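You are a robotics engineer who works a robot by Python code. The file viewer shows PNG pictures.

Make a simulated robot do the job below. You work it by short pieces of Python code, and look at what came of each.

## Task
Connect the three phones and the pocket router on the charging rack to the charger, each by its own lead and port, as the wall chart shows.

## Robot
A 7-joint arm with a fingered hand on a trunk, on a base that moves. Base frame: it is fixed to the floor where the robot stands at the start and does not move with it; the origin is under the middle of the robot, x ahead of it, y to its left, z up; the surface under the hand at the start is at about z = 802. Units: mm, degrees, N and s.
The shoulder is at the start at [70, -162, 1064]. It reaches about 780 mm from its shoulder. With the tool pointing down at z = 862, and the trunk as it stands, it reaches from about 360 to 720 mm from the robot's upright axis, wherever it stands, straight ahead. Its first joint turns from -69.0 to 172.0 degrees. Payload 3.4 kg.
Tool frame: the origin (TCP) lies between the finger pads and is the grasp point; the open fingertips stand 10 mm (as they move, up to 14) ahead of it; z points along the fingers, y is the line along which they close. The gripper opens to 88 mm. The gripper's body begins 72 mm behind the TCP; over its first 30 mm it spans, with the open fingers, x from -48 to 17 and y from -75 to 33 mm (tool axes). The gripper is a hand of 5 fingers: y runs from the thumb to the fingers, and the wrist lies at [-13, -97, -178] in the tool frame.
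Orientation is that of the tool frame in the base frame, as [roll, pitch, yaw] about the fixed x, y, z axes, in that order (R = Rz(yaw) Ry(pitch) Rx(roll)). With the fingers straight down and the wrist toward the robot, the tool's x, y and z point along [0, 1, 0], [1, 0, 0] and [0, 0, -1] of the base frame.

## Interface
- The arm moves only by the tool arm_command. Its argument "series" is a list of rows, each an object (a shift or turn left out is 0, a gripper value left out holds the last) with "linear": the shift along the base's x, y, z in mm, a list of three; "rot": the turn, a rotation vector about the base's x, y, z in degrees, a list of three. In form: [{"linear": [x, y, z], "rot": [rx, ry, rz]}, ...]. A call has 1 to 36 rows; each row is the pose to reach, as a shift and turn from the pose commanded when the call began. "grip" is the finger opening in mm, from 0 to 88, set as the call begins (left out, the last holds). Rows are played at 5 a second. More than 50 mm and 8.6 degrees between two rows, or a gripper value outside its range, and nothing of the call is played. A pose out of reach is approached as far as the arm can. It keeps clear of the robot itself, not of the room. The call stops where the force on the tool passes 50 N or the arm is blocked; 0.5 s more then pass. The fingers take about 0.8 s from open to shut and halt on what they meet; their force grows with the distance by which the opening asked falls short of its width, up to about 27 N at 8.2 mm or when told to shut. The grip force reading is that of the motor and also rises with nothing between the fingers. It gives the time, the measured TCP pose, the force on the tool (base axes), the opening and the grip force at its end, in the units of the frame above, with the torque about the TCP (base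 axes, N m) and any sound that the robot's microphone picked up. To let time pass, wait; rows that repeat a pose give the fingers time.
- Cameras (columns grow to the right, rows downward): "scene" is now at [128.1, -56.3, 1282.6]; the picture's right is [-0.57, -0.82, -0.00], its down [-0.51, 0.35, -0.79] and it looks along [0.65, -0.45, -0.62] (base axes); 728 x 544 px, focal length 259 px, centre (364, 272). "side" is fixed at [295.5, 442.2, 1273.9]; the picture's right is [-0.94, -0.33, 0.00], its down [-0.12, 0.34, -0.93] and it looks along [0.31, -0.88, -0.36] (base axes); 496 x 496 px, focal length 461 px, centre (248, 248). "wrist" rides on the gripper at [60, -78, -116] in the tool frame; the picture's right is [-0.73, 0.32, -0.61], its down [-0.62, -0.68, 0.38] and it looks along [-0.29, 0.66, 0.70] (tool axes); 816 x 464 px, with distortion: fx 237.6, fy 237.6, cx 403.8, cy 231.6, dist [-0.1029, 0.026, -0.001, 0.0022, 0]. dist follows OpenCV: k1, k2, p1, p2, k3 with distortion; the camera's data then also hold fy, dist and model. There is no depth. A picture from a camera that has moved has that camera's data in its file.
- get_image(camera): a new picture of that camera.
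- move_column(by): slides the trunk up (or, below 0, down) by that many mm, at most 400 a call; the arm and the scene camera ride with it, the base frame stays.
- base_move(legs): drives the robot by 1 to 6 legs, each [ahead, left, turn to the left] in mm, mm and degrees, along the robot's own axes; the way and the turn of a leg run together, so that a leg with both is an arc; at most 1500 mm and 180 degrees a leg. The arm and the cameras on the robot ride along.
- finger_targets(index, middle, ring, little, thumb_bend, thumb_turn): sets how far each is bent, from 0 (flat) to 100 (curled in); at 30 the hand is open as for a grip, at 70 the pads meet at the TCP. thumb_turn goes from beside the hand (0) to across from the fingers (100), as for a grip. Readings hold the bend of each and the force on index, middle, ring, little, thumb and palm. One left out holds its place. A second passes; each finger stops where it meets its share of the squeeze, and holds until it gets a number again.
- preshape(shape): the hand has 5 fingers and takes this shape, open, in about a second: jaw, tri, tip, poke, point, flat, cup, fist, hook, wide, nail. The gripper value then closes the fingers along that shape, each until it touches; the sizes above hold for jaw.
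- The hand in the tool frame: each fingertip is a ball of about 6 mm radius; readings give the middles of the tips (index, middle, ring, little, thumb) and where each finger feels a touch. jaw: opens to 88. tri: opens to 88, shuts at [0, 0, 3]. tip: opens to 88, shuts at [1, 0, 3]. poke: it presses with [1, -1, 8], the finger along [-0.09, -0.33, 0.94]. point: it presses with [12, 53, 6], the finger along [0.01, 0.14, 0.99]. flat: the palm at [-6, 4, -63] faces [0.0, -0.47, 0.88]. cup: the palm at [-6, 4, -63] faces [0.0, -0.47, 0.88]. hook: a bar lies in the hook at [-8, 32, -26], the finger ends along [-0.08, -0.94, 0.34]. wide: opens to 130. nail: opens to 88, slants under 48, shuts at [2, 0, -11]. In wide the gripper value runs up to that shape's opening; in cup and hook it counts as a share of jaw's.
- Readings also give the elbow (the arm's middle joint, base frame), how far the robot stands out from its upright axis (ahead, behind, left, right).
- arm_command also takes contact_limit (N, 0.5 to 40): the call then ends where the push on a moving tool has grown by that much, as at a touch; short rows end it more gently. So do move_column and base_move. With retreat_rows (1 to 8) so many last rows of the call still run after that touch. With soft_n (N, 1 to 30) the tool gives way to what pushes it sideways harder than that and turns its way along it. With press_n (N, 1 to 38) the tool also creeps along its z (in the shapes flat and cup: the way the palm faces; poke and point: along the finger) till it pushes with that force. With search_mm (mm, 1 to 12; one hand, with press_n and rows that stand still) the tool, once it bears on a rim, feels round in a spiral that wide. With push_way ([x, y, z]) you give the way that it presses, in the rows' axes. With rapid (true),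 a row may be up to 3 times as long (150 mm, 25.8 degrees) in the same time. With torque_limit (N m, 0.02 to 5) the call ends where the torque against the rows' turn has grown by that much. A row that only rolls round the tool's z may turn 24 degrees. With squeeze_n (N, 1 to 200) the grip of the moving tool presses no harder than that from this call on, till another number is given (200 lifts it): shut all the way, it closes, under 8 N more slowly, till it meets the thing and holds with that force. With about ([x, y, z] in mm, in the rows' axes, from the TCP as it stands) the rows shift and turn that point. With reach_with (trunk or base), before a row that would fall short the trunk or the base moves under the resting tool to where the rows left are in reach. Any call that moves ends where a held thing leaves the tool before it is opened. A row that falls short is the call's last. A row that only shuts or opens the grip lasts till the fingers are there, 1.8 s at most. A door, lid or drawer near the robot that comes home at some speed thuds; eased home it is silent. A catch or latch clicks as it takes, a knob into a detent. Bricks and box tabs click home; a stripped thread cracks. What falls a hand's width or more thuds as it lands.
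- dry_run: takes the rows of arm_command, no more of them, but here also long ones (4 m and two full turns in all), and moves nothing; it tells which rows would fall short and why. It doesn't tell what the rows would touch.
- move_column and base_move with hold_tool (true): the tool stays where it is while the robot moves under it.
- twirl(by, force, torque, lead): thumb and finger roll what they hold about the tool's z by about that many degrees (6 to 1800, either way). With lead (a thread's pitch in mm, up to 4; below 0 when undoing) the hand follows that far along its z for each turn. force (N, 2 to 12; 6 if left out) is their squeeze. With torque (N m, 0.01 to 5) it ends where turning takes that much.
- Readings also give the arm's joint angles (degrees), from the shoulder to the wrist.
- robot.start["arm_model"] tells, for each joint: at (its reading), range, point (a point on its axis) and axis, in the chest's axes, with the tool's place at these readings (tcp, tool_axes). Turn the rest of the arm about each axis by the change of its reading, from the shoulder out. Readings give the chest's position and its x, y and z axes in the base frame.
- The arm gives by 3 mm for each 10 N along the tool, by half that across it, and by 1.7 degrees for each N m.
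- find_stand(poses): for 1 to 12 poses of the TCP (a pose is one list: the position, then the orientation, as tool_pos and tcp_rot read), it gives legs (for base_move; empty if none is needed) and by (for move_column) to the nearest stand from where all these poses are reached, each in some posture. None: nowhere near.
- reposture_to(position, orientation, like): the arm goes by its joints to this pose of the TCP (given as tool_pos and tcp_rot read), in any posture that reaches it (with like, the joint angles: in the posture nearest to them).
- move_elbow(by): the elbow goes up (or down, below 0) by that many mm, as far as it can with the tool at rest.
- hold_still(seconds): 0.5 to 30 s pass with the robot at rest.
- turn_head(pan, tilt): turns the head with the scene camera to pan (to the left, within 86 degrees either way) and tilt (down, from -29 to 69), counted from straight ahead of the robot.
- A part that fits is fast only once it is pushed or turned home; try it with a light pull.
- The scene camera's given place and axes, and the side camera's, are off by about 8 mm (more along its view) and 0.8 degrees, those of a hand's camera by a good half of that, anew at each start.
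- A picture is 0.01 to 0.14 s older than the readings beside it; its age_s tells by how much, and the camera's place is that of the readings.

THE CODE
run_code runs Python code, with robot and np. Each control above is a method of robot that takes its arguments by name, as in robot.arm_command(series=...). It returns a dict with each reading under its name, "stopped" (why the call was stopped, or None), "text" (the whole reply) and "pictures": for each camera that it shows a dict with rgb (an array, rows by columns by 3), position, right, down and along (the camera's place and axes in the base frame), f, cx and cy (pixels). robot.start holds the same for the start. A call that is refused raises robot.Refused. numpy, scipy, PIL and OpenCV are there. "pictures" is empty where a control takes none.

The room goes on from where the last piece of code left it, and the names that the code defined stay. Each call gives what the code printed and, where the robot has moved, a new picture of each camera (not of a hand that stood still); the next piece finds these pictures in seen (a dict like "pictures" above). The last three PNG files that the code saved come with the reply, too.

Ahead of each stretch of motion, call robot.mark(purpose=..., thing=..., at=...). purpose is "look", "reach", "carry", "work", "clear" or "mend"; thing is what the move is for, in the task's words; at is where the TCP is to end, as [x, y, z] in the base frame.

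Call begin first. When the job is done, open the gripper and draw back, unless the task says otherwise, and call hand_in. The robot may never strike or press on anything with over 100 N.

Request:
begin()

```text
The code runs in /workdir/runs/start0.
time: 0.0
tool_pos: [405.6, -209.7, 1118.3]
tcp_rot: [-180.0, -0.2, 89.9]
ft_force: [1.1, 0.4, 0.1]
torque: [-0.02, 0.01, -0.02]
gripper_width: 87.6
finger_force: 0.1
shape: jaw
bend: [30.0, 30.0, 30.0, 30.0, 30.0, 97.0]
finger forces: [0.0, 0.0, 0.1, 0.0, 0.0, 0.0]
fingertips: [[4.9, 48.8, 1.7], [-8.9, 49.7, 3.5], [-23.2, 50.5, -0.8], [-36.5, 47.4, -16.6], [-0.2, -49.9, 1.1]]
joint angles: [157.8, 59.7, -119.5, 119.8, 102.0, -80.8, 55.3]
elbow: [152.2, -415.8, 1220.7]
trunk travel left (down, up): [-550.0, 390.0]
robot x, y, heading: [0.2, 0.4, -0.3]
stands out: [469.0, 261.0, 261.0, 490.0]
chest position: [-0.2, -1.9, 1064.2]
chest axes: [[1.0, 0.0, -0.0002], [0.0, 1.0, 0.002], [0.0002, -0.002, 1.0]]
head pan, tilt: [-34.6, 37.9]
at 0 s; pictures: scene, wrist, side
```

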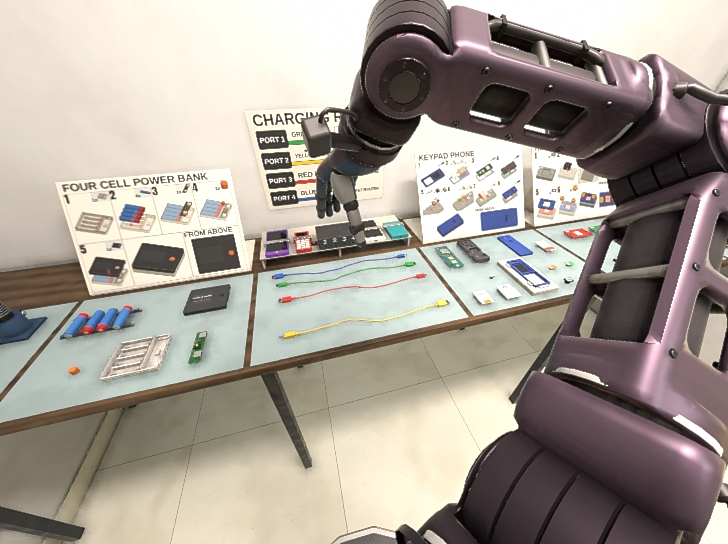

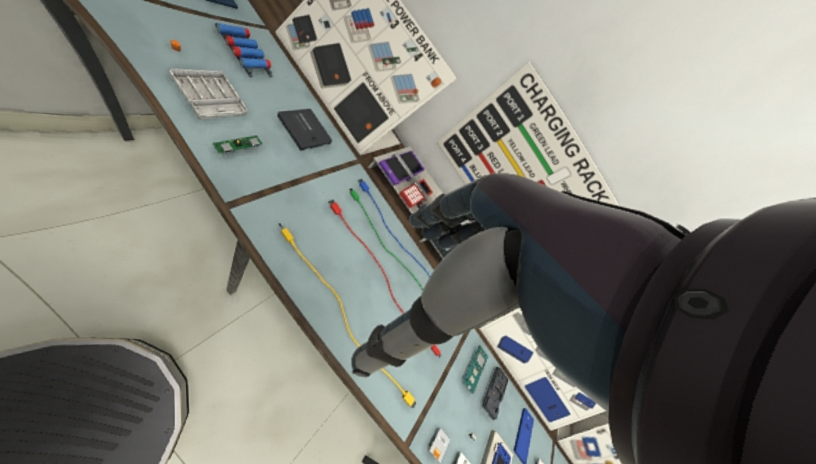

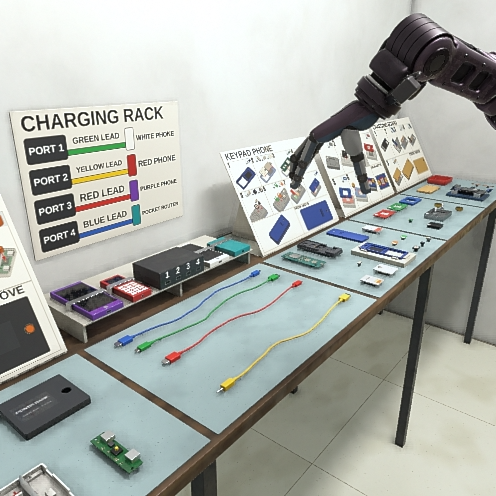

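```python
import numpy as np, cv2
from PIL import Image
st=robot.start
print(st.keys())
print(st['arm_model'])
for k,p in st['pictures'].items():
    print(k,{a:(b if a!='rgb' else b.shape) for a,b in p.items()})
def crop(p,box,s,name):
    im=Image.fromarray(p['rgb'] if isinstance(p,dict) else p).crop(box)
    im=im.resize((int(im.width*s),int(im.height*s)),Image.BICUBIC); im.save(name); return im
crop(st['pictures']['side'],(0,90,260,400),4,'a.png')
crop(st['pictures']['scene'],(240,200,480,360),5,'b.png')
crop(st['pictures']['side'],(30,220,370,410),4,'c.png')
print(st['text'])
```

```text
dict_keys(['stopped', 'text', 'time', 'tool_pos', 'tcp_rot', 'ft_force', 'torque', 'gripper_width', 'finger_force', 'shape', 'bend', 'finger forces', 'fingertips', 'joint angles', 'elbow', 'trunk travel left (down, up)', 'robot x, y, heading', 'stands out', 'chest position', 'chest axes', 'head pan, tilt', 'pictures', 'arm_model'])
{'at': [157.8, 59.67, -119.46, 119.83, 102.04, -80.75, 55.28], 'range': [[-66.0, 170.0], [-23.0, 147.0], [-147.0, 147.0], [2.0, 144.0], [-164.0, 164.0], [-81.0, 81.0], [-172.0, 172.0]], 'point': [[69.8, -93.0, 0.2], [69.8, -159.6, 0.3], [87.5, -239.5, 43.8], [149.8, -413.4, 159.9], [210.7, -360.7, 196.1], [307.6, -216.7, 233.1], [340.7, -216.8, 189.1]], 'axis': [[0.0, -1.0, 0.002], [0.926, -0.0007, -0.3776], [0.1907, -0.8622, 0.4693], [-0.6459, 0.2498, 0.7214], [0.5464, 0.8112, 0.2082], [0.6562, -0.5692, 0.4954], [0.6015, -0.0019, -0.7989]], 'slides': [False, False, False, False, False, False, False], 'tcp': [404.5, -204.4, 55.2], 'tool_axes': [[0.0007, 1.0, -0.0018], [1.0, -0.0007, -0.0005], [-0.0005, -0.0018, -1.0]]}
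scene {'position': array([ 128.1,  -56.3, 1282.6]), 'right': array([-0.5678, -0.8232, -0.0015]), 'down': array([-0.5063,  0.3507, -0.7878]), 'along': array([ 0.6491, -0.4466, -0.6159]), 'f': 258.7, 'cx': 364.0, 'cy': 272.0, 'age_s': 0.03, 'rgb': (544, 728, 3)}
wrist {'position': array([ 329.8, -148.8, 1233.6]), 'right': array([ 0.3218, -0.7287,  0.6045]), 'down': array([-0.6829, -0.6209, -0.3849]), 'along': array([ 0.6558, -0.289 , -0.6975]), 'f': 237.6, 'cx': 403.8, 'cy': 231.6, 'fy': 237.6, 'dist': array([-0.1029,  0.026 , -0.001 ,  0.0022,  0.    ]), 'model': 'radial', 'age_s': 0.039, 'rgb': (464, 816, 3)}
side {'position': array([ 295.5,  442.2, 1273.9]), 'right': array([-0.9437, -0.3307,  0.    ]), 'down': array([-0.118 ,  0.3367, -0.9342]), 'along': array([ 0.309 , -0.8816, -0.3568]), 'f': 461.1, 'cx': 248.0, 'cy': 248.0, 'age_s': 0.022, 'rgb': (496, 496, 3)}
time: 0.0
tool_pos: [405.6, -209.7, 1118.3]
tcp_rot: [-180.0, -0.2, 89.9]
ft_force: [1.1, 0.4, 0.1]
torque: [-0.02, 0.01, -0.02]
gripper_width: 87.6
finger_force: 0.1
shape: jaw
bend: [30.0, 30.0, 30.0, 30.0, 30.0, 97.0]
finger forces: [0.0, 0.0, 0.1, 0.0, 0.0, 0.0]
fingertips: [[4.9, 48.8, 1.7], [-8.9, 49.7, 3.5], [-23.2, 50.5, -0.8], [-36.5, 47.4, -16.6], [-0.2, -49.9, 1.1]]
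joint angles: [157.8, 59.7, -119.5, 119.8, 102.0, -80.8, 55.3]
elbow: [152.2, -415.8, 1220.7]
trunk travel left (down, up): [-550.0, 390.0]
robot x, y, heading: [0.2, 0.4, -0.3]
stands out: [469.0, 261.0, 261.0, 490.0]
chest position: [-0.2, -1.9, 1064.2]
chest axes: [[1.0, 0.0, -0.0002], [0.0, 1.0, 0.002], [0.0002, -0.002, 1.0]]
head pan, tilt: [-34.6, 37.9]
at 0 s; pictures: a.png, b.png, c.png
```

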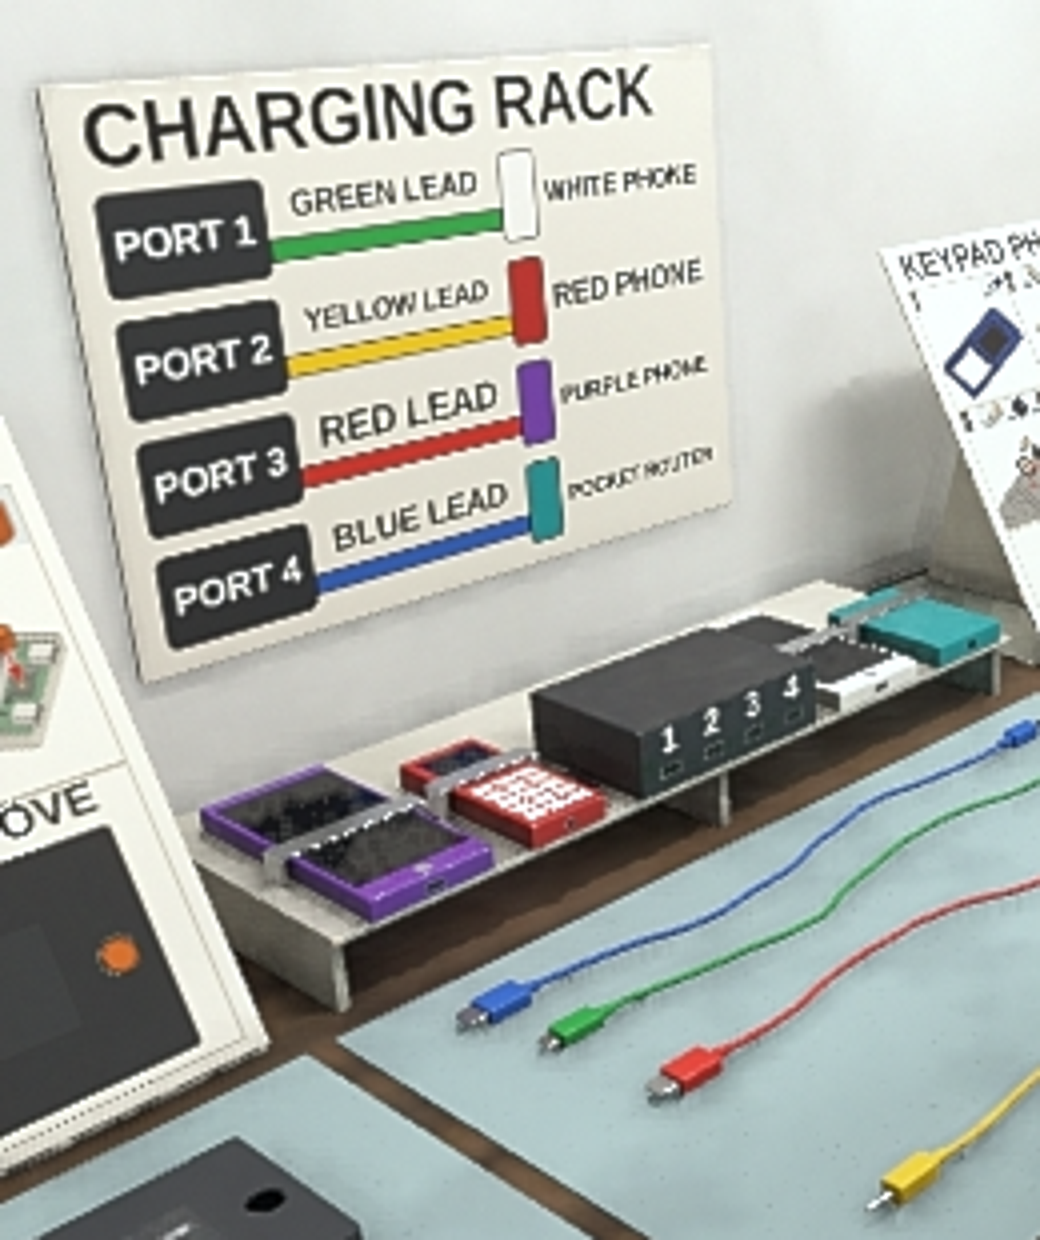

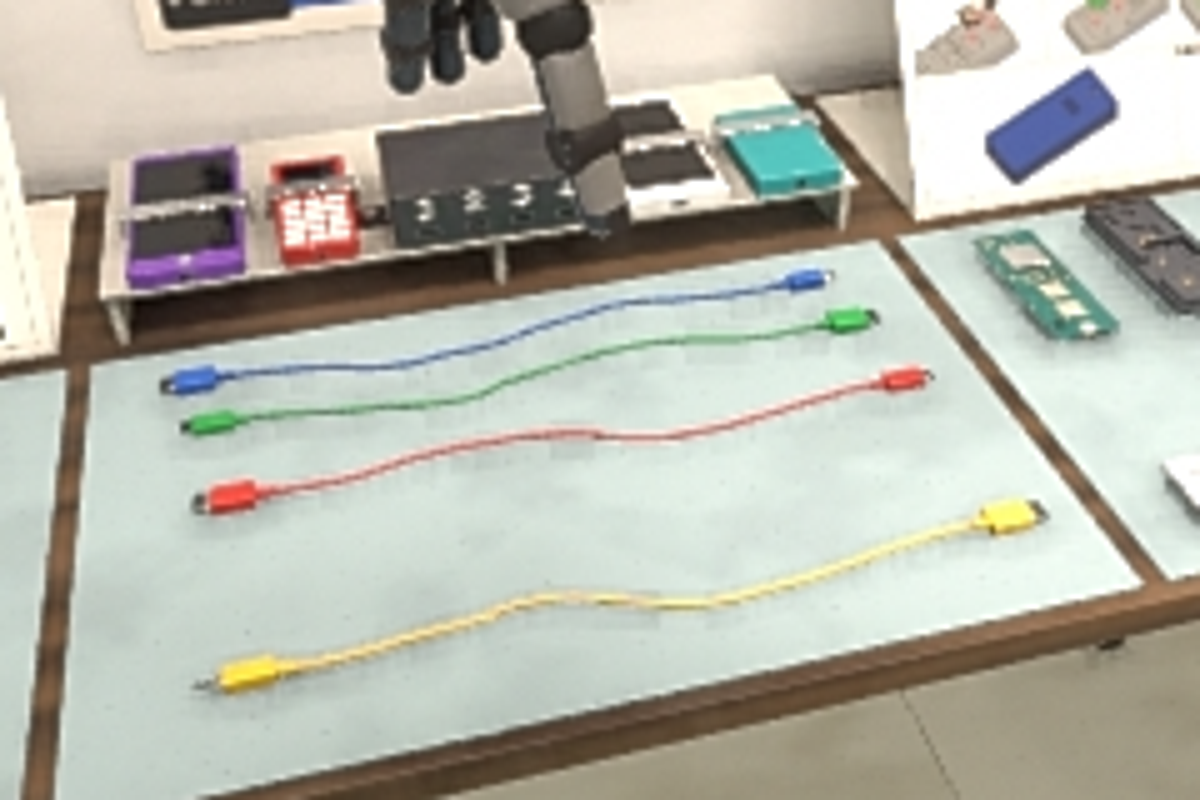

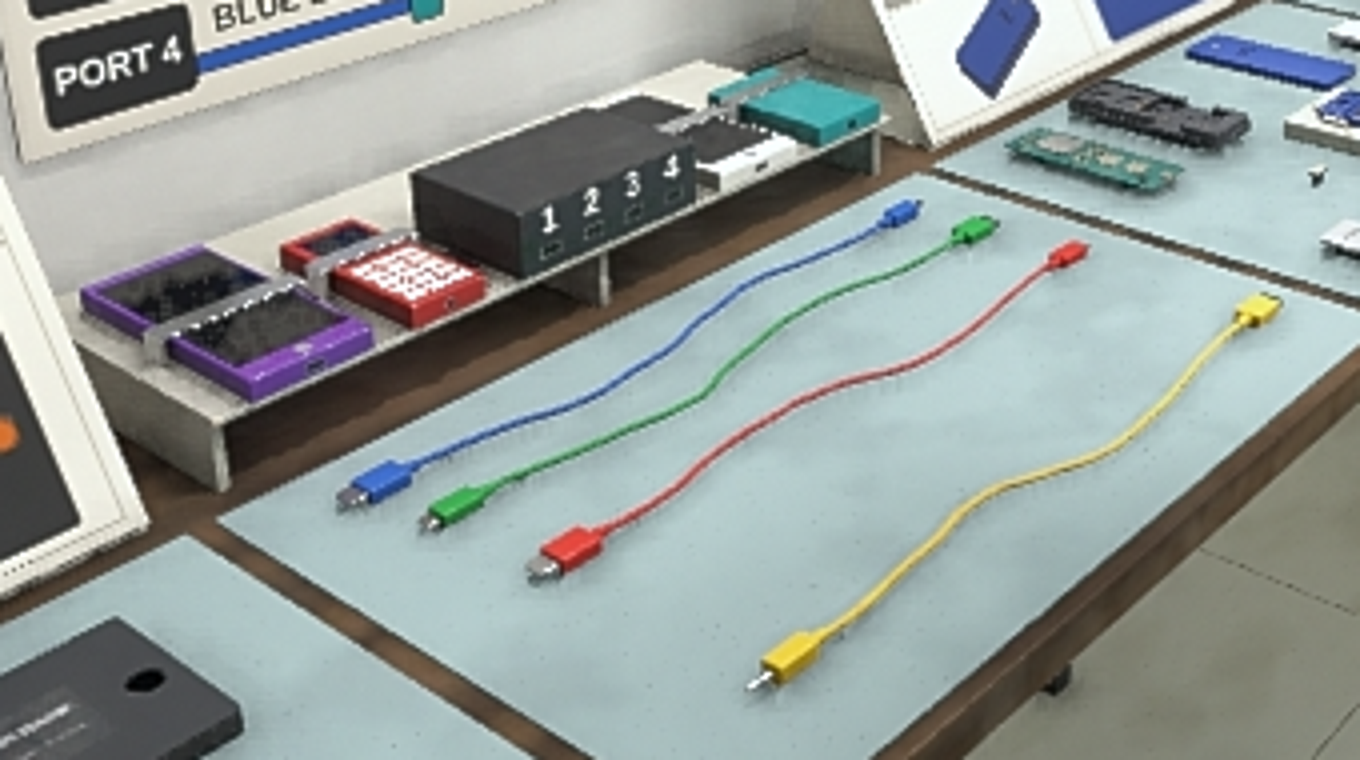

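```python
from scipy.spatial.transform import Rotation as Rot
np.set_printoptions(precision=2,suppress=True,linewidth=150)
def camR(p):
    M=np.array([p['right'],p['down'],p['along']],float)
    U,S,V=np.linalg.svd(M); return U@V
def ray(p,uv):
    K=np.array([[p['f'],0,p['cx']],[0,p.get('fy',p['f']),p['cy']],[0,0,1]],float)
    if 'dist' in p:
        n=cv2.undistortPointsIter(np.array([[uv]],float),K,np.array(p['dist'],float),None,None,(cv2.TERM_CRITERIA_COUNT|cv2.TERM_CRITERIA_EPS,100,1e-9))[0,0]
    else:
        n=np.array([(uv[0]-p['cx'])/p['f'],(uv[1]-p['cy'])/p['f']])
    d=camR(p).T@np.array([n[0],n[1],1.]); return np.array(p['position'],float),d/np.linalg.norm(d)
def proj(p,X):
    X=np.atleast_2d(np.array(X,float)); c=(X-p['position'])@camR(p).T
    x=c[:,0]/c[:,2]; y=c[:,1]/c[:,2]
    if 'dist' in p:
        k1,k2,p1,p2,k3=p['dist']; r2=x*x+y*y; q=1+k1*r2+k2*r2**2+k3*r2**3
        x,y=x*q+2*p1*x*y+p2*(r2+2*x*x), y*q+p1*(r2+2*y*y)+2*p2*x*y
    return np.stack([x*p['f']+p['cx'],y*p.get('fy',p['f'])+p['cy']],1)
def onz(p,uv,z):
    o,d=ray(p,uv); return o+d*(z-o[2])/d[2]
def tri(lst):
    A=np.zeros((3,3));b=np.zeros(3);rs=[]
    for p,uv in lst:
        o,d=ray(p,uv);M=np.eye(3)-np.outer(d,d);A+=M;b+=M@o;rs.append((o,M))
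    X=np.linalg.solve(A,b); return X,[float(np.linalg.norm(M@(X-o))) for o,M in rs]
P0=st['pictures']
sc=lambda u,v:(240+u/5,200+v/5)
sd=lambda u,v:(30+u/4,220+v/4)
pts={'blueA':((195,380),(382,481)),'blueS':((805,279),(901,213)),'greenS':((212,422),(456,505)),'greenA':((848,319),(974,231)),
'redA':((232,496),(572,549)),'redS':((903,378),(1068,254)),'yelS':((248,673),(791,656)),'yelA':((1006,516),(1257,311)),
'n1':((425,210),(550,218)),'n2':((473,202),(592,202)),'n3':((521,195),(632,184)),
'purple':((187,275),(317,366)),'redph':((320,255),(449,304)),'white':((675,203),(762,167)),'router':((800,183),(853,124)),
'matFL':((90,366),(218,520)),'matFR':((880,240),(918,172)),'legL':((125,343),(224,490)),'legR':((845,228),(877,175))}
for k,(a,b) in pts.items():
    X,e=tri([(P0['scene'],sc(*a)),(P0['side'],sd(*b))]); print(k,X,np.round(e,1),onz(P0['scene'],sc(*a),806),onz(P0['side'],sd(*b),806))
```

```text
blueA [ 759.59 -186.49  803.56] [0.2 0.2] [ 756.75 -185.92  806.  ] [ 756.86 -182.93  806.  ]
blueS [ 621.42 -539.26  814.19] [1.5 1.5] [ 632.26 -549.29  806.  ] [ 625.45 -553.8   806.  ]
greenS [ 716.66 -180.8   803.54] [0.7 0.7] [ 714.67 -180.42  806.  ] [ 713.6  -176.74  806.  ]
greenA [ 573.4  -532.46  813.18] [2.5 2.5] [ 583.61 -542.25  806.  ] [ 575.04 -543.03  806.  ]
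redA [ 650.29 -167.13  804.47] [1.7 1.7] [ 651.02 -167.4   806.  ] [ 647.17 -163.22  806.  ]
redS [ 512.38 -519.15  813.35] [2.5 2.5] [ 521.56 -528.8   806.  ] [ 513.35 -530.07  806.  ]
yelS [ 532.24 -129.18  805.88] [3. 3.] [ 535.96 -130.19  806.  ] [ 529.05 -125.93  806.  ]
yelA [ 398.33 -479.42  815.77] [4. 4.] [ 408.52 -491.74  806.  ] [ 396.99 -492.74  806.  ]
n1 [ 749.33 -340.55  873.44] [1.2 1.2] [ 849.28 -386.4   806.  ] [ 827.78 -474.87  806.  ]
n2 [ 739.43 -368.35  873.42] [0.3 0.3] [ 839.51 -419.47  806.  ] [ 814.7 -505.5  806. ]
n3 [ 729.25 -396.32  873.99] [0.4 0.4] [ 828.37 -452.45  806.  ] [ 803.75 -539.91  806.  ]
purple [ 804.14 -206.67  845.8 ] [0. 0.] [ 865.81 -220.39  806.  ] [ 851.37 -266.94  806.  ]
redph [ 776.48 -280.44  847.85] [0.4 0.4] [ 838.22 -301.79  806.  ] [ 824.3  -352.05  806.  ]
white [ 689.77 -485.4   855.8 ] [0.8 0.8] [ 756.78 -536.38  806.  ] [ 735.54 -594.03  806.  ]
router [ 661.25 -564.53  857.66] [0.8 0.8] [ 727.56 -627.42  806.  ] [ 705.45 -687.39  806.  ]
matFL [ 817.19 -140.67  797.73] [0.1 0.1] [ 805.24 -139.2   806.  ] [ 808.3  -130.68  806.  ]
matFR [ 636.17 -619.53  807.07] [1. 1.] [ 638.74 -621.93  806.  ] [ 635.81 -619.95  806.  ]
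legL [ 833.94 -166.44  794.19] [0.6 0.6] [ 815.87 -163.57  806.  ] [ 821.53 -152.15  806.  ]
legR [ 662.35 -612.14  804.9 ] [1.7 1.7] [ 663.59 -612.77  806.  ] [ 659.5  -606.29  806.  ]
at 0 s; pictures: none, as the robot has not moved
```

```python
S=P0['scene']; D=P0['side']
for k,uv,z in [('matNL',(251,367),802),('matNR',(468,317),802),('edgeL',(0,434),802),('edgeM',(250,373),802),('edgeR',(560,302),802),('leg',(308,466),0),('legtop',(270,375),760),('leg2',(513,402),0),('leg3',(80,535),0),('matFL',(258,273),802),('matFR',(416,248),802)]:
    print(k,onz(S,uv,z))
for k,uv,z in [('leg',(401,445),0),('leg2',(467,343),0),('matNL',(218,433),802),('matNR',(378,299),802)]:
    print('side',k,onz(D,uv,z))
crop(S,(0,280,620,544),2.2,'a.png')
crop(D,(150,250,496,496),3.5,'b.png')
crop(P0['wrist'],(0,0,460,464),2.5,'c.png')
```

```text
matNL [505.94 -34.1  802.  ]
matNR [ 340.31 -513.27  802.  ]
edgeL [619.03 347.97 802.  ]
edgeM [493.49 -28.65 802.  ]
edgeR [ 236.76 -754.79  802.  ]
leg [545.17 -62.04   0.  ]
legtop [495.87 -60.71 760.  ]
leg2 [ 213.72 -999.2     0.  ]
leg3 [814.79 681.11   0.  ]
matFL [ 811.9  -140.18  802.  ]
matFR [ 643.02 -626.68  802.  ]
side leg [ 203.52 -986.05    0.  ]
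side leg2 [  -83.85 -1805.96     0.  ]
side matNL [503.86 -25.45 802.  ]
side matNR [ 326.12 -519.43  802.  ]
at 0 s; pictures: a.png, b.png, c.png
```

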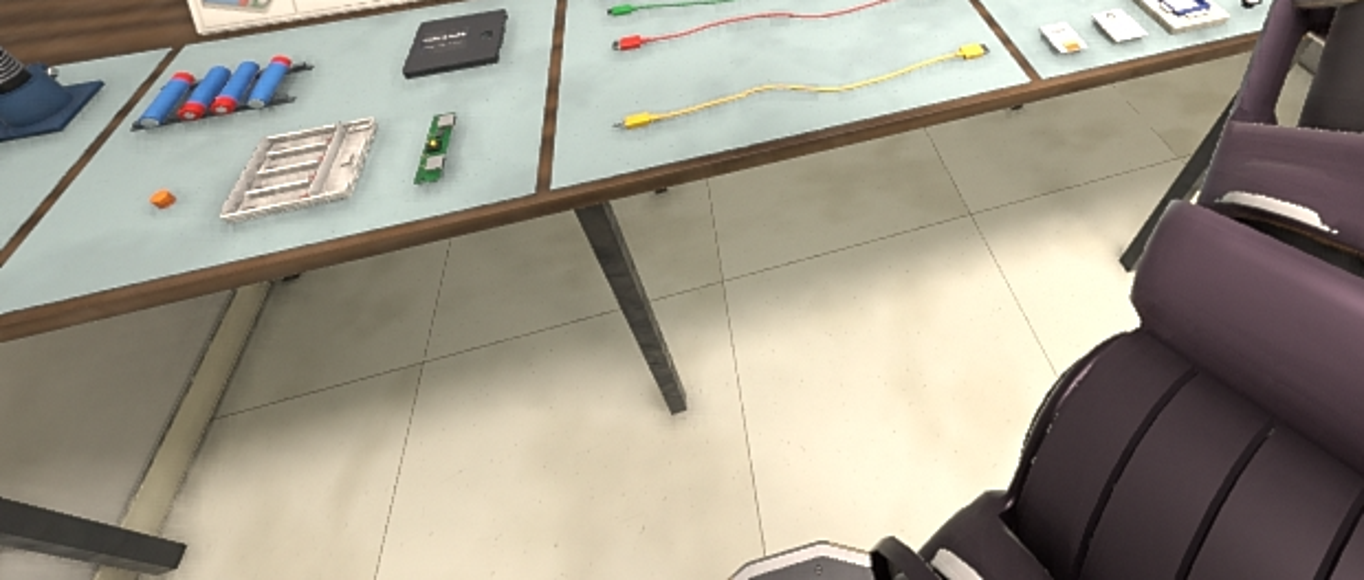

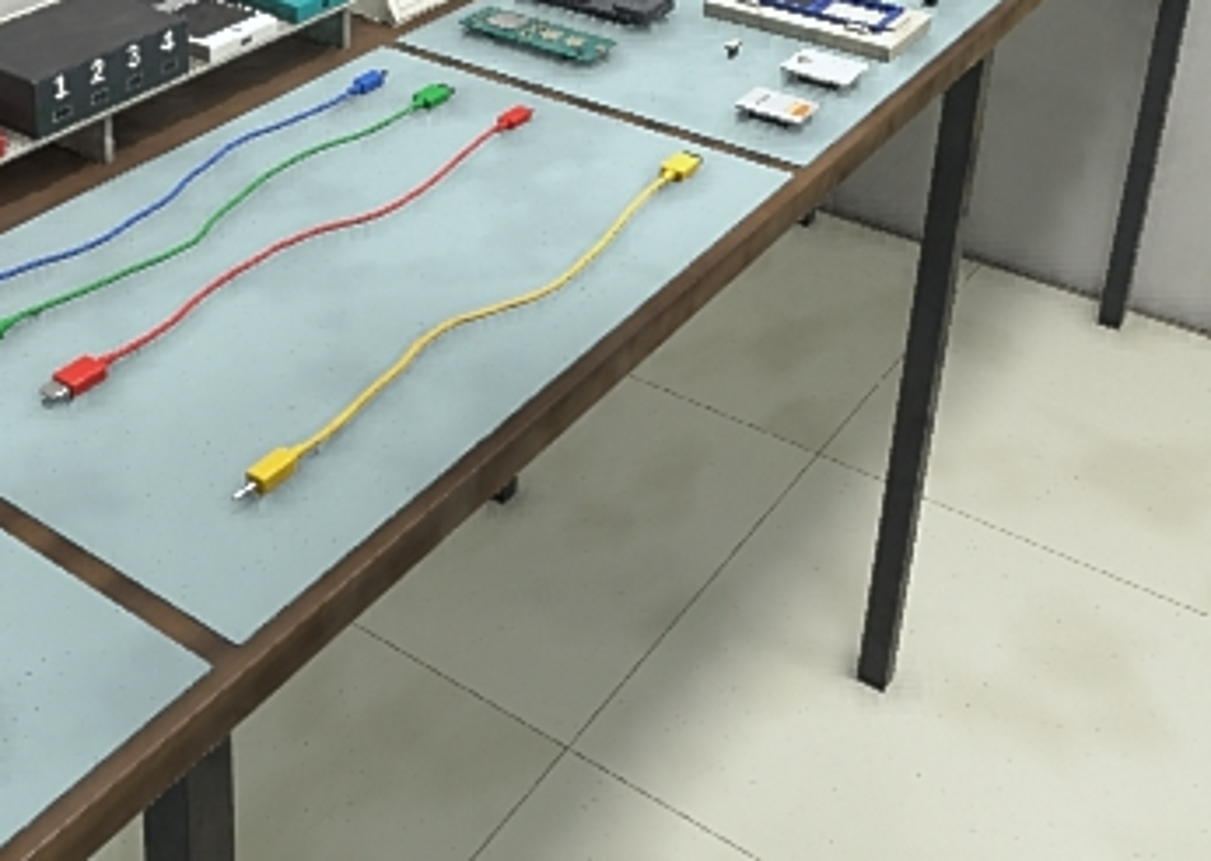

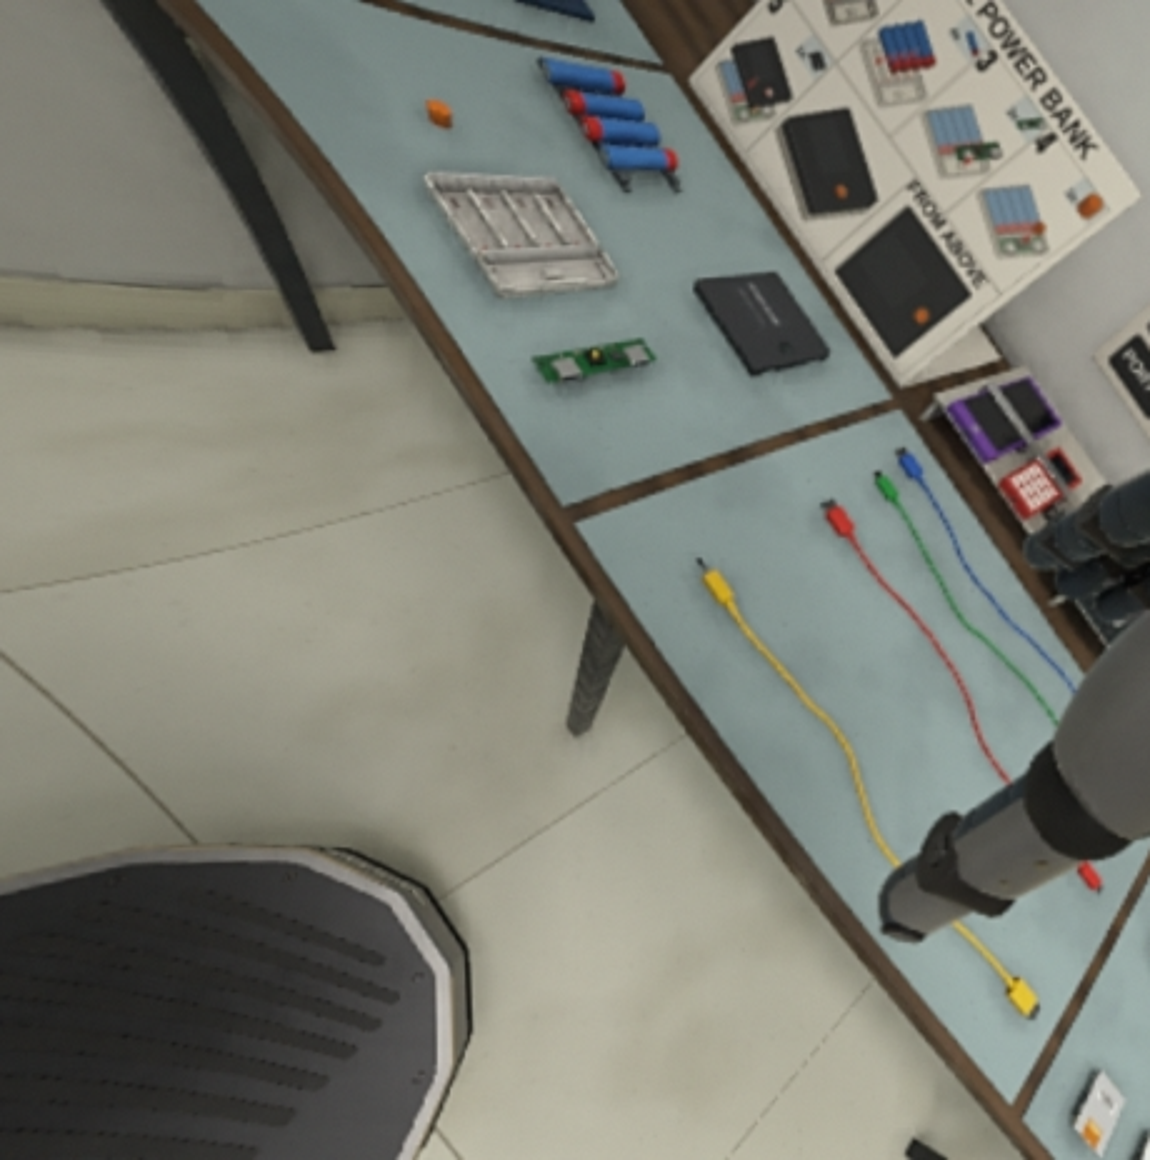

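```python
from scipy.optimize import least_squares
am=st['arm_model']; q0=np.array(am['at']); JP=np.array(am['point']); JA=np.array(am['axis']); JA/=np.linalg.norm(JA,axis=1)[:,None]
QR=np.array(am['range']); T0p=np.array(am['tcp']); T0R=np.array(am['tool_axes']).T
def rod(a,th):
    K=np.array([[0,-a[2],a[1]],[a[2],0,-a[0]],[-a[1],a[0],0]]); return np.eye(3)+np.sin(th)*K+(1-np.cos(th))*K@K
def fk(q,full=False):
    R=np.eye(3);p=np.zeros(3);pts=[];axs=[]
    for i in range(7):
        pts.append(R@JP[i]+p);axs.append(R@JA[i])
        Ri=rod(JA[i],np.radians(q[i]-q0[i])); pi=JP[i]-Ri@JP[i]
        p=R@pi+p;R=R@Ri
    if full: return R@T0p+p,R@T0R,np.array(pts),np.array(axs)
    return R@T0p+p,R@T0R
QM=QR.mean(1);QH=(QR[:,1]-QR[:,0])/2
def ik(p,R,qi,it=60):
    q=np.array(qi,float)
    for k in range(it):
        pc,Rc,pts,axs=fk(q,True)
        e=np.r_[(p-pc)/300,Rot.from_matrix(R@Rc.T).as_rotvec()]
        J=np.vstack([np.cross(axs,pc-pts).T/300,axs.T])
        Ji=J.T@np.linalg.inv(J@J.T+1e-3*np.eye(6))
        u=(q-QM)/QH; g=-u**7*0.3*(k<it-8)
        dq=Ji@e+(np.eye(7)-Ji@J)@g
        dq*=min(1,0.3/np.abs(dq).max()) if np.abs(dq).max()>0 else 1
        q=np.clip(q+np.degrees(dq),QR[:,0],QR[:,1])
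    pc,Rc=fk(q)
    return q,np.linalg.norm(p-pc),np.degrees(np.linalg.norm(Rot.from_matrix(R@Rc.T).as_rotvec())),np.min(np.minimum(q-QR[:,0],QR[:,1]-q))
TH=-20.0
def Rz(a): return rod(np.array([0,0,1.]),np.radians(a))
RB=Rz(TH)
def toB(X): return np.array(X,float)@RB
def fromB(X): return np.array(X,float)@RB.T
def toolR(psi,tilt=0):  # in bench frame; psi yaw of tool x ; tilt>0: fingers lean toward tool +x
    return Rz(psi)@np.diag([1.,-1,-1])@rod(np.array([0,1.,0]),np.radians(tilt))
for k,(a,b) in pts.items():
    X,e=tri([(P0['scene'],sc(*a)),(P0['side'],sd(*b))]); print(k,toB(X))
def test(stand,poses,qi=None):
    n,t,h,zc=stand; out=[];q=q0 if qi is None else qi
    for nm,p,R in poses:
        pc=Rz(-h)@(np.array(p)-[n,t,zc]); Rc=Rz(-h)@R
        q,ep,er,m=ik(pc,Rc,q); out.append((nm,q,ep,er,m))
    return out
poses=[('LblueA',[775,85,807],toolR(90)),('Lyel',[545,60,807],toolR(90)),('insA purple',[800,80,850],toolR(0)),('insA 2',[800,-90,850],toolR(0)),('insA router',[800,-305,850],toolR(0)),
('RblueA',[770,-295,807],toolR(-90)),('RyelA',[545,-315,807],toolR(-90)),('RyelB',[545,-315,807],toolR(90)),('RblueB',[770,-295,807],toolR(90)),('insB router',[800,-305,850],toolR(180)),('insB 2',[800,-90,850],toolR(180)),('insB purple',[800,80,850],toolR(180))]
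for stand in [(250,0,0,1064),(250,0,0,1200),(250,-50,25,1200),(250,0,0,1300),(250,-50,25,1300)]:
    print(stand)
    for nm,q,ep,er,m in test(stand,poses): print('  ',nm,q.round(0),round(ep,1),round(er,1),round(m,1))
```

```text
blueA [777.56  84.55 803.56]
blueS [ 768.39 -294.2   814.19]
greenS [735.27  75.21 803.54]
greenA [ 720.93 -304.23  813.18]
redA [668.24  65.37 804.47]
redS [ 659.04 -312.6   813.35]
yelS [544.32  60.65 805.88]
yelA [ 538.28 -314.27  815.77]
n1 [820.62 -63.73 873.44]
n2 [820.82 -93.23 873.42]
n3 [ 820.82 -123.    873.99]
purple [826.33  80.82 845.8 ]
redph [825.57   2.04 847.85]
white [ 814.19 -220.21  855.8 ]
router [ 814.45 -304.32  857.66]
matFL [816.02 147.31 797.73]
matFR [ 809.7  -364.58  807.07]
legL [840.57 128.82 794.19]
legR [ 831.77 -348.69  804.9 ]
(250, 0, 0, 1064)
   LblueA [  97.    5. -115.   93.   56.  -67.  102.] 0.0 0.0 13.7
   Lyel [ 116.  -14. -125.  139.   58.  -79.  160.] 0.0 0.0 2.4
   insA purple [  95.  -23. -137.   20.  110.  -81.  132.] 90.4 22.4 0.0
   insA 2 [ 113.   -2. -145.   71.  114.  -81.  144.] 2.6 0.7 0.0
   insA router [ 113.   32. -141.   81.   89.  -81.  133.] 0.8 0.2 0.0
   RblueA [  96.   19. -147.   30.  144.  -81.  172.] 102.6 28.5 0.0
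   RyelA [ 133.   57. -147.  120.  117.  -81.  172.] 99.8 53.1 0.0
   RyelB [ 68. 110. -98. 144.  36. -44.  59.] 14.8 2.0 0.0
   RblueB [ 72.  69. -83. 106.  55. -54.  47.] 0.0 0.0 27.2
   insB router [  91.   46. -105.   44.  138.  -81.  -98.] 12.4 3.6 0.0
   insB 2 [ 86.  36. -90.  72. 119. -66. -62.] 0.0 0.0 14.7
   insB purple [ 84.  13. -87.  64. 110. -61. -46.] 0.0 0.0 19.5
(250, 0, 0, 1200)
   LblueA [  70.    5. -106.   79.   32.  -68.   95.] 0.0 0.0 13.5
   Lyel [  89.  -19. -144.  123.   39.  -81.  163.] 7.1 2.0 0.0
   insA purple [  78.  -20. -126.   26.   88.  -81.  143.] 36.3 13.7 0.0
   insA 2 [  90.   -1. -137.   59.   96.  -81.  149.] 1.2 0.3 0.0
   insA router [  89.   32. -128.   70.   73.  -78.  137.] 0.0 0.0 2.9
   RblueA [  70.   12. -118.    2.  116.  -81.  165.] 61.5 25.2 0.0
   RyelA [ -66.  -23. -115.    2.  113.  -81. -172.] 982.2 111.2 0.0
   RyelB [  99.  -23.  -21.    2.  164.  -81. -172.] 858.3 152.5 0.0
   RblueB [ 125.   28.   28.    7.  164.  -81. -171.] 907.9 179.6 0.0
   insB router [ 113.   24.  147.   48.  164.  -81. -115.] 371.4 69.1 0.0
   insB 2 [135.  26. 147. 118. 164. -26. -73.] 462.3 64.9 0.0
   insB purple [ 91. -23. 147.  52.  89.  61.  60.] 64.5 6.4 0.0
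(250, -50, 25, 1200)
   LblueA [  74.   27. -112.   92.   34.  -72.  113.] 0.0 0.0 8.9
   Lyel [  89.   -7. -146.  127.   45.  -81.  172.] 20.4 7.7 0.0
   insA purple [  86.   -5. -146.   37.  117.  -81.  151.] 24.8 7.0 0.0
   insA 2 [  95.   28. -139.   80.   94.  -81.  164.] 0.0 0.0 0.3
   insA router [  93.   65. -131.   90.   68.  -81.  149.] 4.4 1.2 0.0
   RblueA [  85.   49. -147.   49.  144.  -81.  172.] 27.1 12.8 0.0
   RyelA [  54.   92. -105.  115.   97.  -70.  172.] 26.7 48.1 0.0
   RyelB [   9.   97. -100.  134.  -40.  -61.  141.] 0.0 0.0 9.9
   RblueB [ 20.  87. -65. 106.  17. -35.  93.] 0.0 0.0 37.9
   insB router [-66. 119.   1.  62.  18.  59.  46.] 62.9 7.6 0.0
   insB 2 [-66. 138.  11.  84.  27.  31.  55.] 57.5 6.1 0.0
   insB purple [-66. 147.  29.  81.  12.  19.  82.] 140.9 14.5 0.0
(250, 0, 0, 1300)
   LblueA [ 49.  -0. -91.  56.  14. -57.  83.] 0.0 0.0 22.5
   Lyel [-17.  -3. -42. 104. -39. -65.  44.] 0.0 0.0 16.4
   insA purple [ 55. -23.   8.   7. -59. -80. 130.] 122.3 8.4 0.0
   insA 2 [ 170.  -23.  -84.    2. -150.  -81.  172.] 1141.6 120.7 0.0
   insA router [ 136.   -8. -147.  115. -164.  -30.   77.] 548.0 67.3 0.0
   RblueA [  76.   19. -147.   19. -164.  -75.  170.] 207.7 57.1 0.0
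   RyelA [ 128.   45. -147.  111. -164.  -72.  172.] 498.2 68.2 0.0
   RyelB [ 146.  147. -147.  118. -150.   50.  172.] 191.9 21.6 0.0
   RblueB [ 170.  147. -147.   99. -163.   67.  172.] 318.8 29.7 0.0
   insB router [  67.   32. -126.   23.  -10.   70.   55.] 39.7 2.3 11.2
   insB 2 [ 62.  17. -94.  32. -51.  57.  84.] 0.0 0.0 23.6
   insB purple [ 60.  -4. -84.  22. -68.  53.  97.] 11.9 0.4 18.8
(250, -50, 25, 1300)
   LblueA [ 52.  22. -94.  72.  18. -65. 102.] 0.0 0.0 15.7
   Lyel [-21.  -7. -28. 107. -45. -68.  54.] 0.0 0.0 13.3
   insA purple [ 56. -19.  44.  19. -78. -81. 127.] 12.2 9.8 0.0
   insA 2 [ 49. -23.  69.  62. -95. -71.  92.] 21.4 2.0 0.0
   insA router [ 49.  -8.  85.  74. -83. -55.  60.] 0.0 0.0 15.0
   RblueA [  52.   31.  114.    2. -101.  -81.  167.] 29.1 13.3 0.0
   RyelA [  27.  147.   84.    2. -117.  -81.  172.] 1075.8 137.2 0.0
   RyelB [ -66.  147.   80.    2. -120.  -81.  172.] 960.6 155.5 0.0
   RblueB [ -66.  147.   79.    2. -117.  -81.  172.] 894.5 155.3 0.0
   insB router [ -66.  147.   63.    2. -128.  -81.  172.] 811.7 136.2 0.0
   insB 2 [ -66.  147.   63.    2. -123.  -81.  172.] 796.5 138.6 0.0
   insB purple [ -66.  147.   63.    2. -118.  -81.  172.] 832.0 141.4 0.0
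at 0 s; pictures: none, as the robot has not moved
```

```python
SH=JP[1].copy(); WR=JP[5].copy()
def sp1(w,u,v):
    u_=u-w*(w@u); v_=v-w*(w@v); return np.arctan2(w@np.cross(u_,v_),u_@v_)
def sph(w1,w2,w3,R):
    u=w3;v=R@w3;c=w1@w2;den=c*c-1
    a=(c*(w2@u)-w1@v)/den;b=(c*(w1@v)-w2@u)/den;x=np.cross(w1,w2)
    g2=(1-a*a-b*b-2*a*b*c)/(x@x)
    if g2<0: return []
    out=[]
    for s in(1,-1):
        z=a*w1+b*w2+s*np.sqrt(g2)*x
        t2=sp1(w2,u,z);t1=sp1(w1,z,v)
        R3=(rod(w1,t1)@rod(w2,t2)).T@R
        y=np.cross(w3,w2);y/=np.linalg.norm(y)
        out.append(np.degrees([t1,t2,sp1(w3,y,R3@y)]))
    return out
_q4=np.linspace(2,144,143); _W=np.array([rod(JA[3],np.radians(a-q0[3]))@(WR-JP[3])+JP[3] for a in _q4]); _d=np.linalg.norm(_W-SH,axis=1)
print(_d[[0,10,20,40,-1]])
wrap=lambda q:(q-QM[:len(q)]+180)%360-180+QM[:len(q)]
def allik(p,R,step=10):
    Rd=R@T0R.T; W=p+Rd@(WR-T0p); d=np.linalg.norm(W-SH)
    i0=_d.argmax()
    if d>_d[i0] or d<_d[-1]: return []
    q4=np.interp(-d,-_d[i0:],_q4[i0:]); R4=rod(JA[3],np.radians(q4-q0[3])); W4=R4@(WR-JP[3])+JP[3]
    a=(W4-SH)/np.linalg.norm(W4-SH);b=(W-SH)/d; x=np.cross(a,b); Ra=rod(x/np.linalg.norm(x),np.arccos(np.clip(a@b,-1,1)))
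    out=[]
    for sw in np.arange(0,360,step):
        Rs=rod(b,np.radians(sw))@Ra
        for s in sph(JA[0],JA[1],JA[2],Rs):
            qa=wrap(q0[:3]+s)
            if np.any(qa<QR[:3,0]) or np.any(qa>QR[:3,1]): continue
            for w in sph(JA[4],JA[5],JA[6],(Rs@R4).T@Rd):
                q=wrap(np.r_[qa,q4,q0[4:]+w]); m=np.min(np.minimum(q-QR[:,0],QR[:,1]-q))
                if m>-20: out.append((m,q,Rs@(JP[3]-SH)+SH))
    return out
def best(stand,p,R,branch=True):
    n,t,h,zc=stand
    s=allik(Rz(-h)@(np.array(p,float)-[n,t,zc]),Rz(-h)@R)
    if branch: s=[x for x in s if x[1][2]<0 and x[1][5]<10]
    return max(s,key=lambda x:x[0]) if s else (-99,np.zeros(7),np.zeros(3))
def poselist(ta,tb):
    return [('LblueA',[775,85,807],toolR(90,ta)),('Lyel',[545,60,807],toolR(90,ta)),('insA 1',[800,-64,850],toolR(0,ta)),('insA red',[800,0,850],toolR(0,ta)),('insA white',[800,-220,850],toolR(0,ta)),
('RyelB',[545,-315,807],toolR(90,-tb)),('RblueB',[770,-295,807],toolR(90,-tb)),('insB router',[800,-305,850],toolR(180,-tb)),('insB 2',[800,-90,850],toolR(180,-tb)),('insB purple',[800,80,850],toolR(180,-tb))]
import time;t_=time.time()
for ta in(0,15,30):
  for stand in [(250,0,0,1064),(250,0,0,1150),(250,0,0,1250),(250,80,0,1150),(200,0,0,1150),(250,80,-20,1150),(250,0,20,1150)]:
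    print(ta,stand,[round(best(stand,p,R)[0]) for nm,p,R in poselist(ta,ta)])
print(time.time()-t_)
```

```text
[570.93 572.88 570.5  552.86 234.85]
0 (250, 0, 0, 1064) [22, 5, -2, -8, -3, -99, 32, 1, 25, 30]
0 (250, 0, 0, 1150) [21, 1, 0, -6, 2, 8, 40, 2, 28, 32]
0 (250, 0, 0, 1250) [22, 12, 3, -99, 7, 25, 49, -99, 28, 25]
0 (250, 80, 0, 1150) [22, 0, 3, 1, 3, 21, 48, -99, 22, 30]
0 (200, 0, 0, 1150) [23, 7, -5, -99, 2, 14, 45, -99, 16, -99]
0 (250, 80, -20, 1150) [17, 3, -1, -99, 7, 25, 44, -99, 2, 6]
0 (250, 0, 20, 1150) [13, -3, -4, 0, -2, 8, 38, 9, 30, 37]
15 (250, 0, 0, 1064) [27, -99, 2, 2, 3, -99, 19, 19, 38, 41]
15 (250, 0, 0, 1150) [28, 3, 1, 2, 5, 2, 28, 22, 42, 40]
15 (250, 0, 0, 1250) [33, 20, 1, 3, 5, 20, 36, 20, 45, 35]
15 (250, 80, 0, 1150) [31, -99, 1, 1, 8, 13, 36, 6, 36, 41]
15 (200, 0, 0, 1150) [33, 4, 5, -1, 6, 9, 31, 10, 35, 33]
15 (250, 80, -20, 1150) [26, 5, 6, -2, 12, 18, 36, -99, 28, 22]
15 (250, 0, 20, 1150) [22, -99, -5, -6, -5, 2, 27, 21, 41, 42]
30 (250, 0, 0, 1064) [34, -99, 1, -2, -4, -99, 10, 29, 43, 42]
30 (250, 0, 0, 1150) [37, 6, 2, 1, 1, -1, 16, 32, 48, 44]
30 (250, 0, 0, 1250) [40, 26, 4, 1, 4, 20, 21, 34, 54, 40]
30 (250, 80, 0, 1150) [42, 1, 4, 3, -2, 9, 23, 21, 51, 48]
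30 (200, 0, 0, 1150) [41, 7, -6, -5, -2, -3, 21, 28, 48, 39]
30 (250, 80, -20, 1150) [33, 9, -3, -4, 4, 13, 27, 9, 43, 29]
30 (250, 0, 20, 1150) [33, -99, -1, -2, -6, -99, 14, 14, 36, 39]
9.39843463897705
at 0 s; pictures: none, as the robot has not moved
```

```python
t_=time.time()
print([nm for nm,p,R in poselist(0,0)])
for stand in [(250,0,0,1250),(250,-60,0,1250),(250,0,-20,1250),(240,150,-20,1250),(240,150,-40,1250),(240,250,-40,1250),(240,80,-10,1200),(240,150,0,1200),(240,150,-20,1150),(280,0,0,1300)]:
    print(stand,[round(best(stand,p,R)[0]) for nm,p,R in poselist(12,35)])
for stand in [(250,0,0,1250),(240,150,-20,1250)]:
  for nm,p,R in poselist(12,35):
    b=best(stand,p,R);b2=best(stand,p,R,False);print(nm,round(b[0]),b[1].round(0),b[2].round(0),'|',round(b2[0]),b2[1].round(0))
print(time.time()-t_)
```

```text
['LblueA', 'Lyel', 'insA 1', 'insA red', 'insA white', 'RyelB', 'RblueB', 'insB router', 'insB 2', 'insB purple']
(250, 0, 0, 1250) [31, 17, 6, 1, 7, 21, 21, 35, 58, 41]
(250, -60, 0, 1250) [22, 13, 2, -99, 5, 19, 19, 46, 57, 31]
(250, 0, -20, 1250) [7, 17, -99, -99, 9, 25, 23, 28, 37, 13]
(240, 150, -20, 1250) [30, 18, 11, 4, 20, 32, 44, -99, 38, 33]
(240, 150, -40, 1250) [0, 25, -99, -99, -99, 32, -99, -99, -99, -99]
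(240, 250, -40, 1250) [10, 35, -99, -99, -99, 52, -99, -99, -99, -99]
(240, 80, -10, 1200) [33, 8, 5, 5, 10, 16, 25, 18, 51, 41]
(240, 150, 0, 1200) [35, 6, 5, 4, 12, 26, 34, -99, 46, 54]
(240, 150, -20, 1150) [34, 7, 7, 5, 13, 23, 32, -99, 38, 38]
(280, 0, 0, 1300) [30, 24, 1, 2, 5, 30, 27, 36, 61, 40]
LblueA 31 [  65.    8. -110.   74.   25.  -50.  105.] [ 345. -177. -141.] | 31 [  65.    8. -110.   74.   25.  -50.  105.]
Lyel 17 [-22.  -2. -37. 118. -25. -64.  37.] [ -22. -131. -295.] | 17 [-22.  -2. -37. 118. -25. -64.  37.]
insA 1 6 [  84.   -5. -140.   59.   86.  -75.  166.] [ 372. -115.  -54.] | 6 [  84.   -5. -140.   59.  -94.   75.  -14.]
insA red 1 [  79.  -15. -139.   43.   89.  -80.  160.] [353. -59. -78.] | 1 [  79.  -15. -139.   43.  -91.   80.  -20.]
insA white 7 [  87.   19. -140.   74.   71.  -69.  164.] [ 367. -240.  -35.] | 7 [  87.   19. -140.   74.   71.  -69.  164.]
RyelB 21 [-32.  20.  -0. 123. -24. -60.  11.] [ -59. -266. -261.] | 21 [-32.  20.  -0. 123. -24. -60.  11.]
RblueB 21 [ 12.   9.  -3.  85. -24. -60.  -2.] [ 161. -209. -292.] | 24 [ 12.   3.   5.  85. -27. -57. -10.]
insB router 35 [  40.   53.  -56.   61.  122.  -46. -128.] [ 216. -391. -146.] | 45 [  64.   55. -102.   61.  -18.   36.   32.]
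insB 2 58 [ 51.  41. -80.  84.  77. -23. -67.] [ 269. -342. -152.] | 58 [  51.   41.  -80.   84. -103.   23.  113.]
insB purple 41 [ 56.  18. -87.  77.  44. -28. -29.] [ 321. -227. -169.] | 41 [ 56.  18. -87.  77.  44. -28. -29.]
LblueA 30 [ 54.   7. -88.  66.  31. -42.  63.] [ 320. -167. -183.] | 30 [ 54.   7. -88.  66.  31. -42.  63.]
Lyel 18 [ 27.  35. -83. 120.  -0. -63.  74.] [ 194. -315. -238.] | 18 [ 27.  35. -83. 120.  -0. -63.  74.]
insA 1 11 [  78.  -11. -136.   42.   77.  -69.  143.] [359. -81. -81.] | 11 [  78.  -11. -136.   42.   77.  -69.  143.]
insA red 4 [  73.  -19. -128.   33.   71.  -75.  142.] [ 337.  -39. -101.] | 4 [  73.  -19. -128.   33.   71.  -75.  142.]
insA white 20 [  76.    6. -127.   37.   69.  -60.  128.] [ 366. -167.  -92.] | 20 [  76.    6. -127.   37.   69.  -60.  128.]
RyelB 32 [ -7.  33.  -8. 102.   1. -49.  -7.] [  66. -326. -262.] | 32 [ -7.  33.  -8. 102.   1. -49.  -7.]
RblueB 44 [  62.   25. -101.   49.   19.  -37.   45.] [ 325. -263. -143.] | 44 [  62.   25. -101.   49.   19.  -37.   45.]
insB router -99 [0. 0. 0. 0. 0. 0. 0.] [0. 0. 0.] | -99 [0. 0. 0. 0. 0. 0. 0.]
insB 2 38 [  61.   21.  -84.   48.  126.  -42. -126.] [ 332. -245. -142.] | 42 [ 65.  21. -95.  48. -42.  39.  49.]
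insB purple 33 [ 61.  10. -93.  61.  98. -26. -88.] [ 340. -183. -150.] | 33 [ 61.  10. -93.  61.  98. -26. -88.]
4.85612678527832
at 0 s; pictures: none, as the robot has not moved
```

```python
def poselistB(tb):
    return [('Lblue',[775,80,809],toolR(270,-tb)),('Lred',[668,60,809],toolR(270,-tb)),('Lyel',[545,55,809],toolR(270,-tb)),
('ins purple',[800,80,850],toolR(180,-tb)),('ins 2',[800,-90,850],toolR(180,-tb)),('ins router',[800,-305,850],toolR(180,-tb)),
('Rblue',[770,-290,809],toolR(90,-tb)),('Rred',[660,-310,809],toolR(90,-tb)),('Ryel',[545,-310,809],toolR(90,-tb))]
t_=time.time()
for tb in (35,):
  for h in(30,50,70):
    for tt in(-250,-170,-100):
      for zc in (1150,1250):
        stand=(250,tt,h,zc)
        print(tb,stand,[round(best(stand,p,R,False)[0]) for nm,p,R in poselistB(tb)])
print(time.time()-t_)
W=P0['wrist']
for uv in [(0,360),(0,460),(187,400),(120,340)]:
    print(uv,onz(W,uv,150),onz(W,uv,250),onz(W,uv,790))
```

```text
35 (250, -250, 30, 1150) [-99, 25, 42, 40, 37, 28, 4, -5, -1]
35 (250, -250, 30, 1250) [-99, 12, 37, 35, 49, 42, 10, 9, 6]
35 (250, -170, 30, 1150) [-99, 28, 39, 38, 30, 33, 6, 3, -99]
35 (250, -170, 30, 1250) [-99, 27, 42, 46, 44, 47, 15, 14, 12]
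35 (250, -100, 30, 1150) [6, 28, 29, 39, 28, 41, 8, 5, -99]
35 (250, -100, 30, 1250) [-99, 27, 44, 48, 42, 45, 19, 17, 14]
35 (250, -250, 50, 1150) [1, 32, 39, 37, 26, 25, 8, -2, -99]
35 (250, -250, 50, 1250) [-99, 32, 49, 44, 40, 32, 12, 6, 5]
35 (250, -170, 50, 1150) [14, 33, 26, 36, 22, 32, 16, 1, -99]
35 (250, -170, 50, 1250) [-99, 34, 43, 44, 36, 39, 15, 13, 11]
35 (250, -100, 50, 1150) [15, 30, 18, 28, 22, 32, 20, 3, -99]
35 (250, -100, 50, 1250) [10, 37, 36, 42, 36, 27, 20, 18, 9]
35 (250, -250, 70, 1150) [15, 37, 28, 37, 21, 30, 19, 0, -99]
35 (250, -250, 70, 1250) [-99, 38, 45, 43, 35, 23, 18, 6, 2]
35 (250, -170, 70, 1150) [17, 35, 18, 27, 20, 19, 19, 2, -99]
35 (250, -170, 70, 1250) [12, 41, 36, 41, 35, 20, 23, 13, 5]
35 (250, -100, 70, 1150) [15, 39, 13, 22, 24, 8, 21, 7, -99]
35 (250, -100, 70, 1250) [14, 40, 31, 36, 32, 16, 27, 15, 0]
6.484651327133179
(0, 360) [161.33 210.07 150.  ] [176.88 176.95 250.  ] [260.83  -1.89 790.  ]
(0, 460) [ 39.64  37.43 150.  ] [ 66.42  20.24 250.  ] [211.02 -72.56 790.  ]
(187, 400) [ 185.34 -172.66  150.  ] [ 198.67 -170.46  250.  ] [ 270.66 -158.57  790.  ]
(120, 340) [248.53  87.11 150.  ] [256.03  65.34 250.  ] [296.53 -52.22 790.  ]
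at 0 s; pictures: none, as the robot has not moved
```

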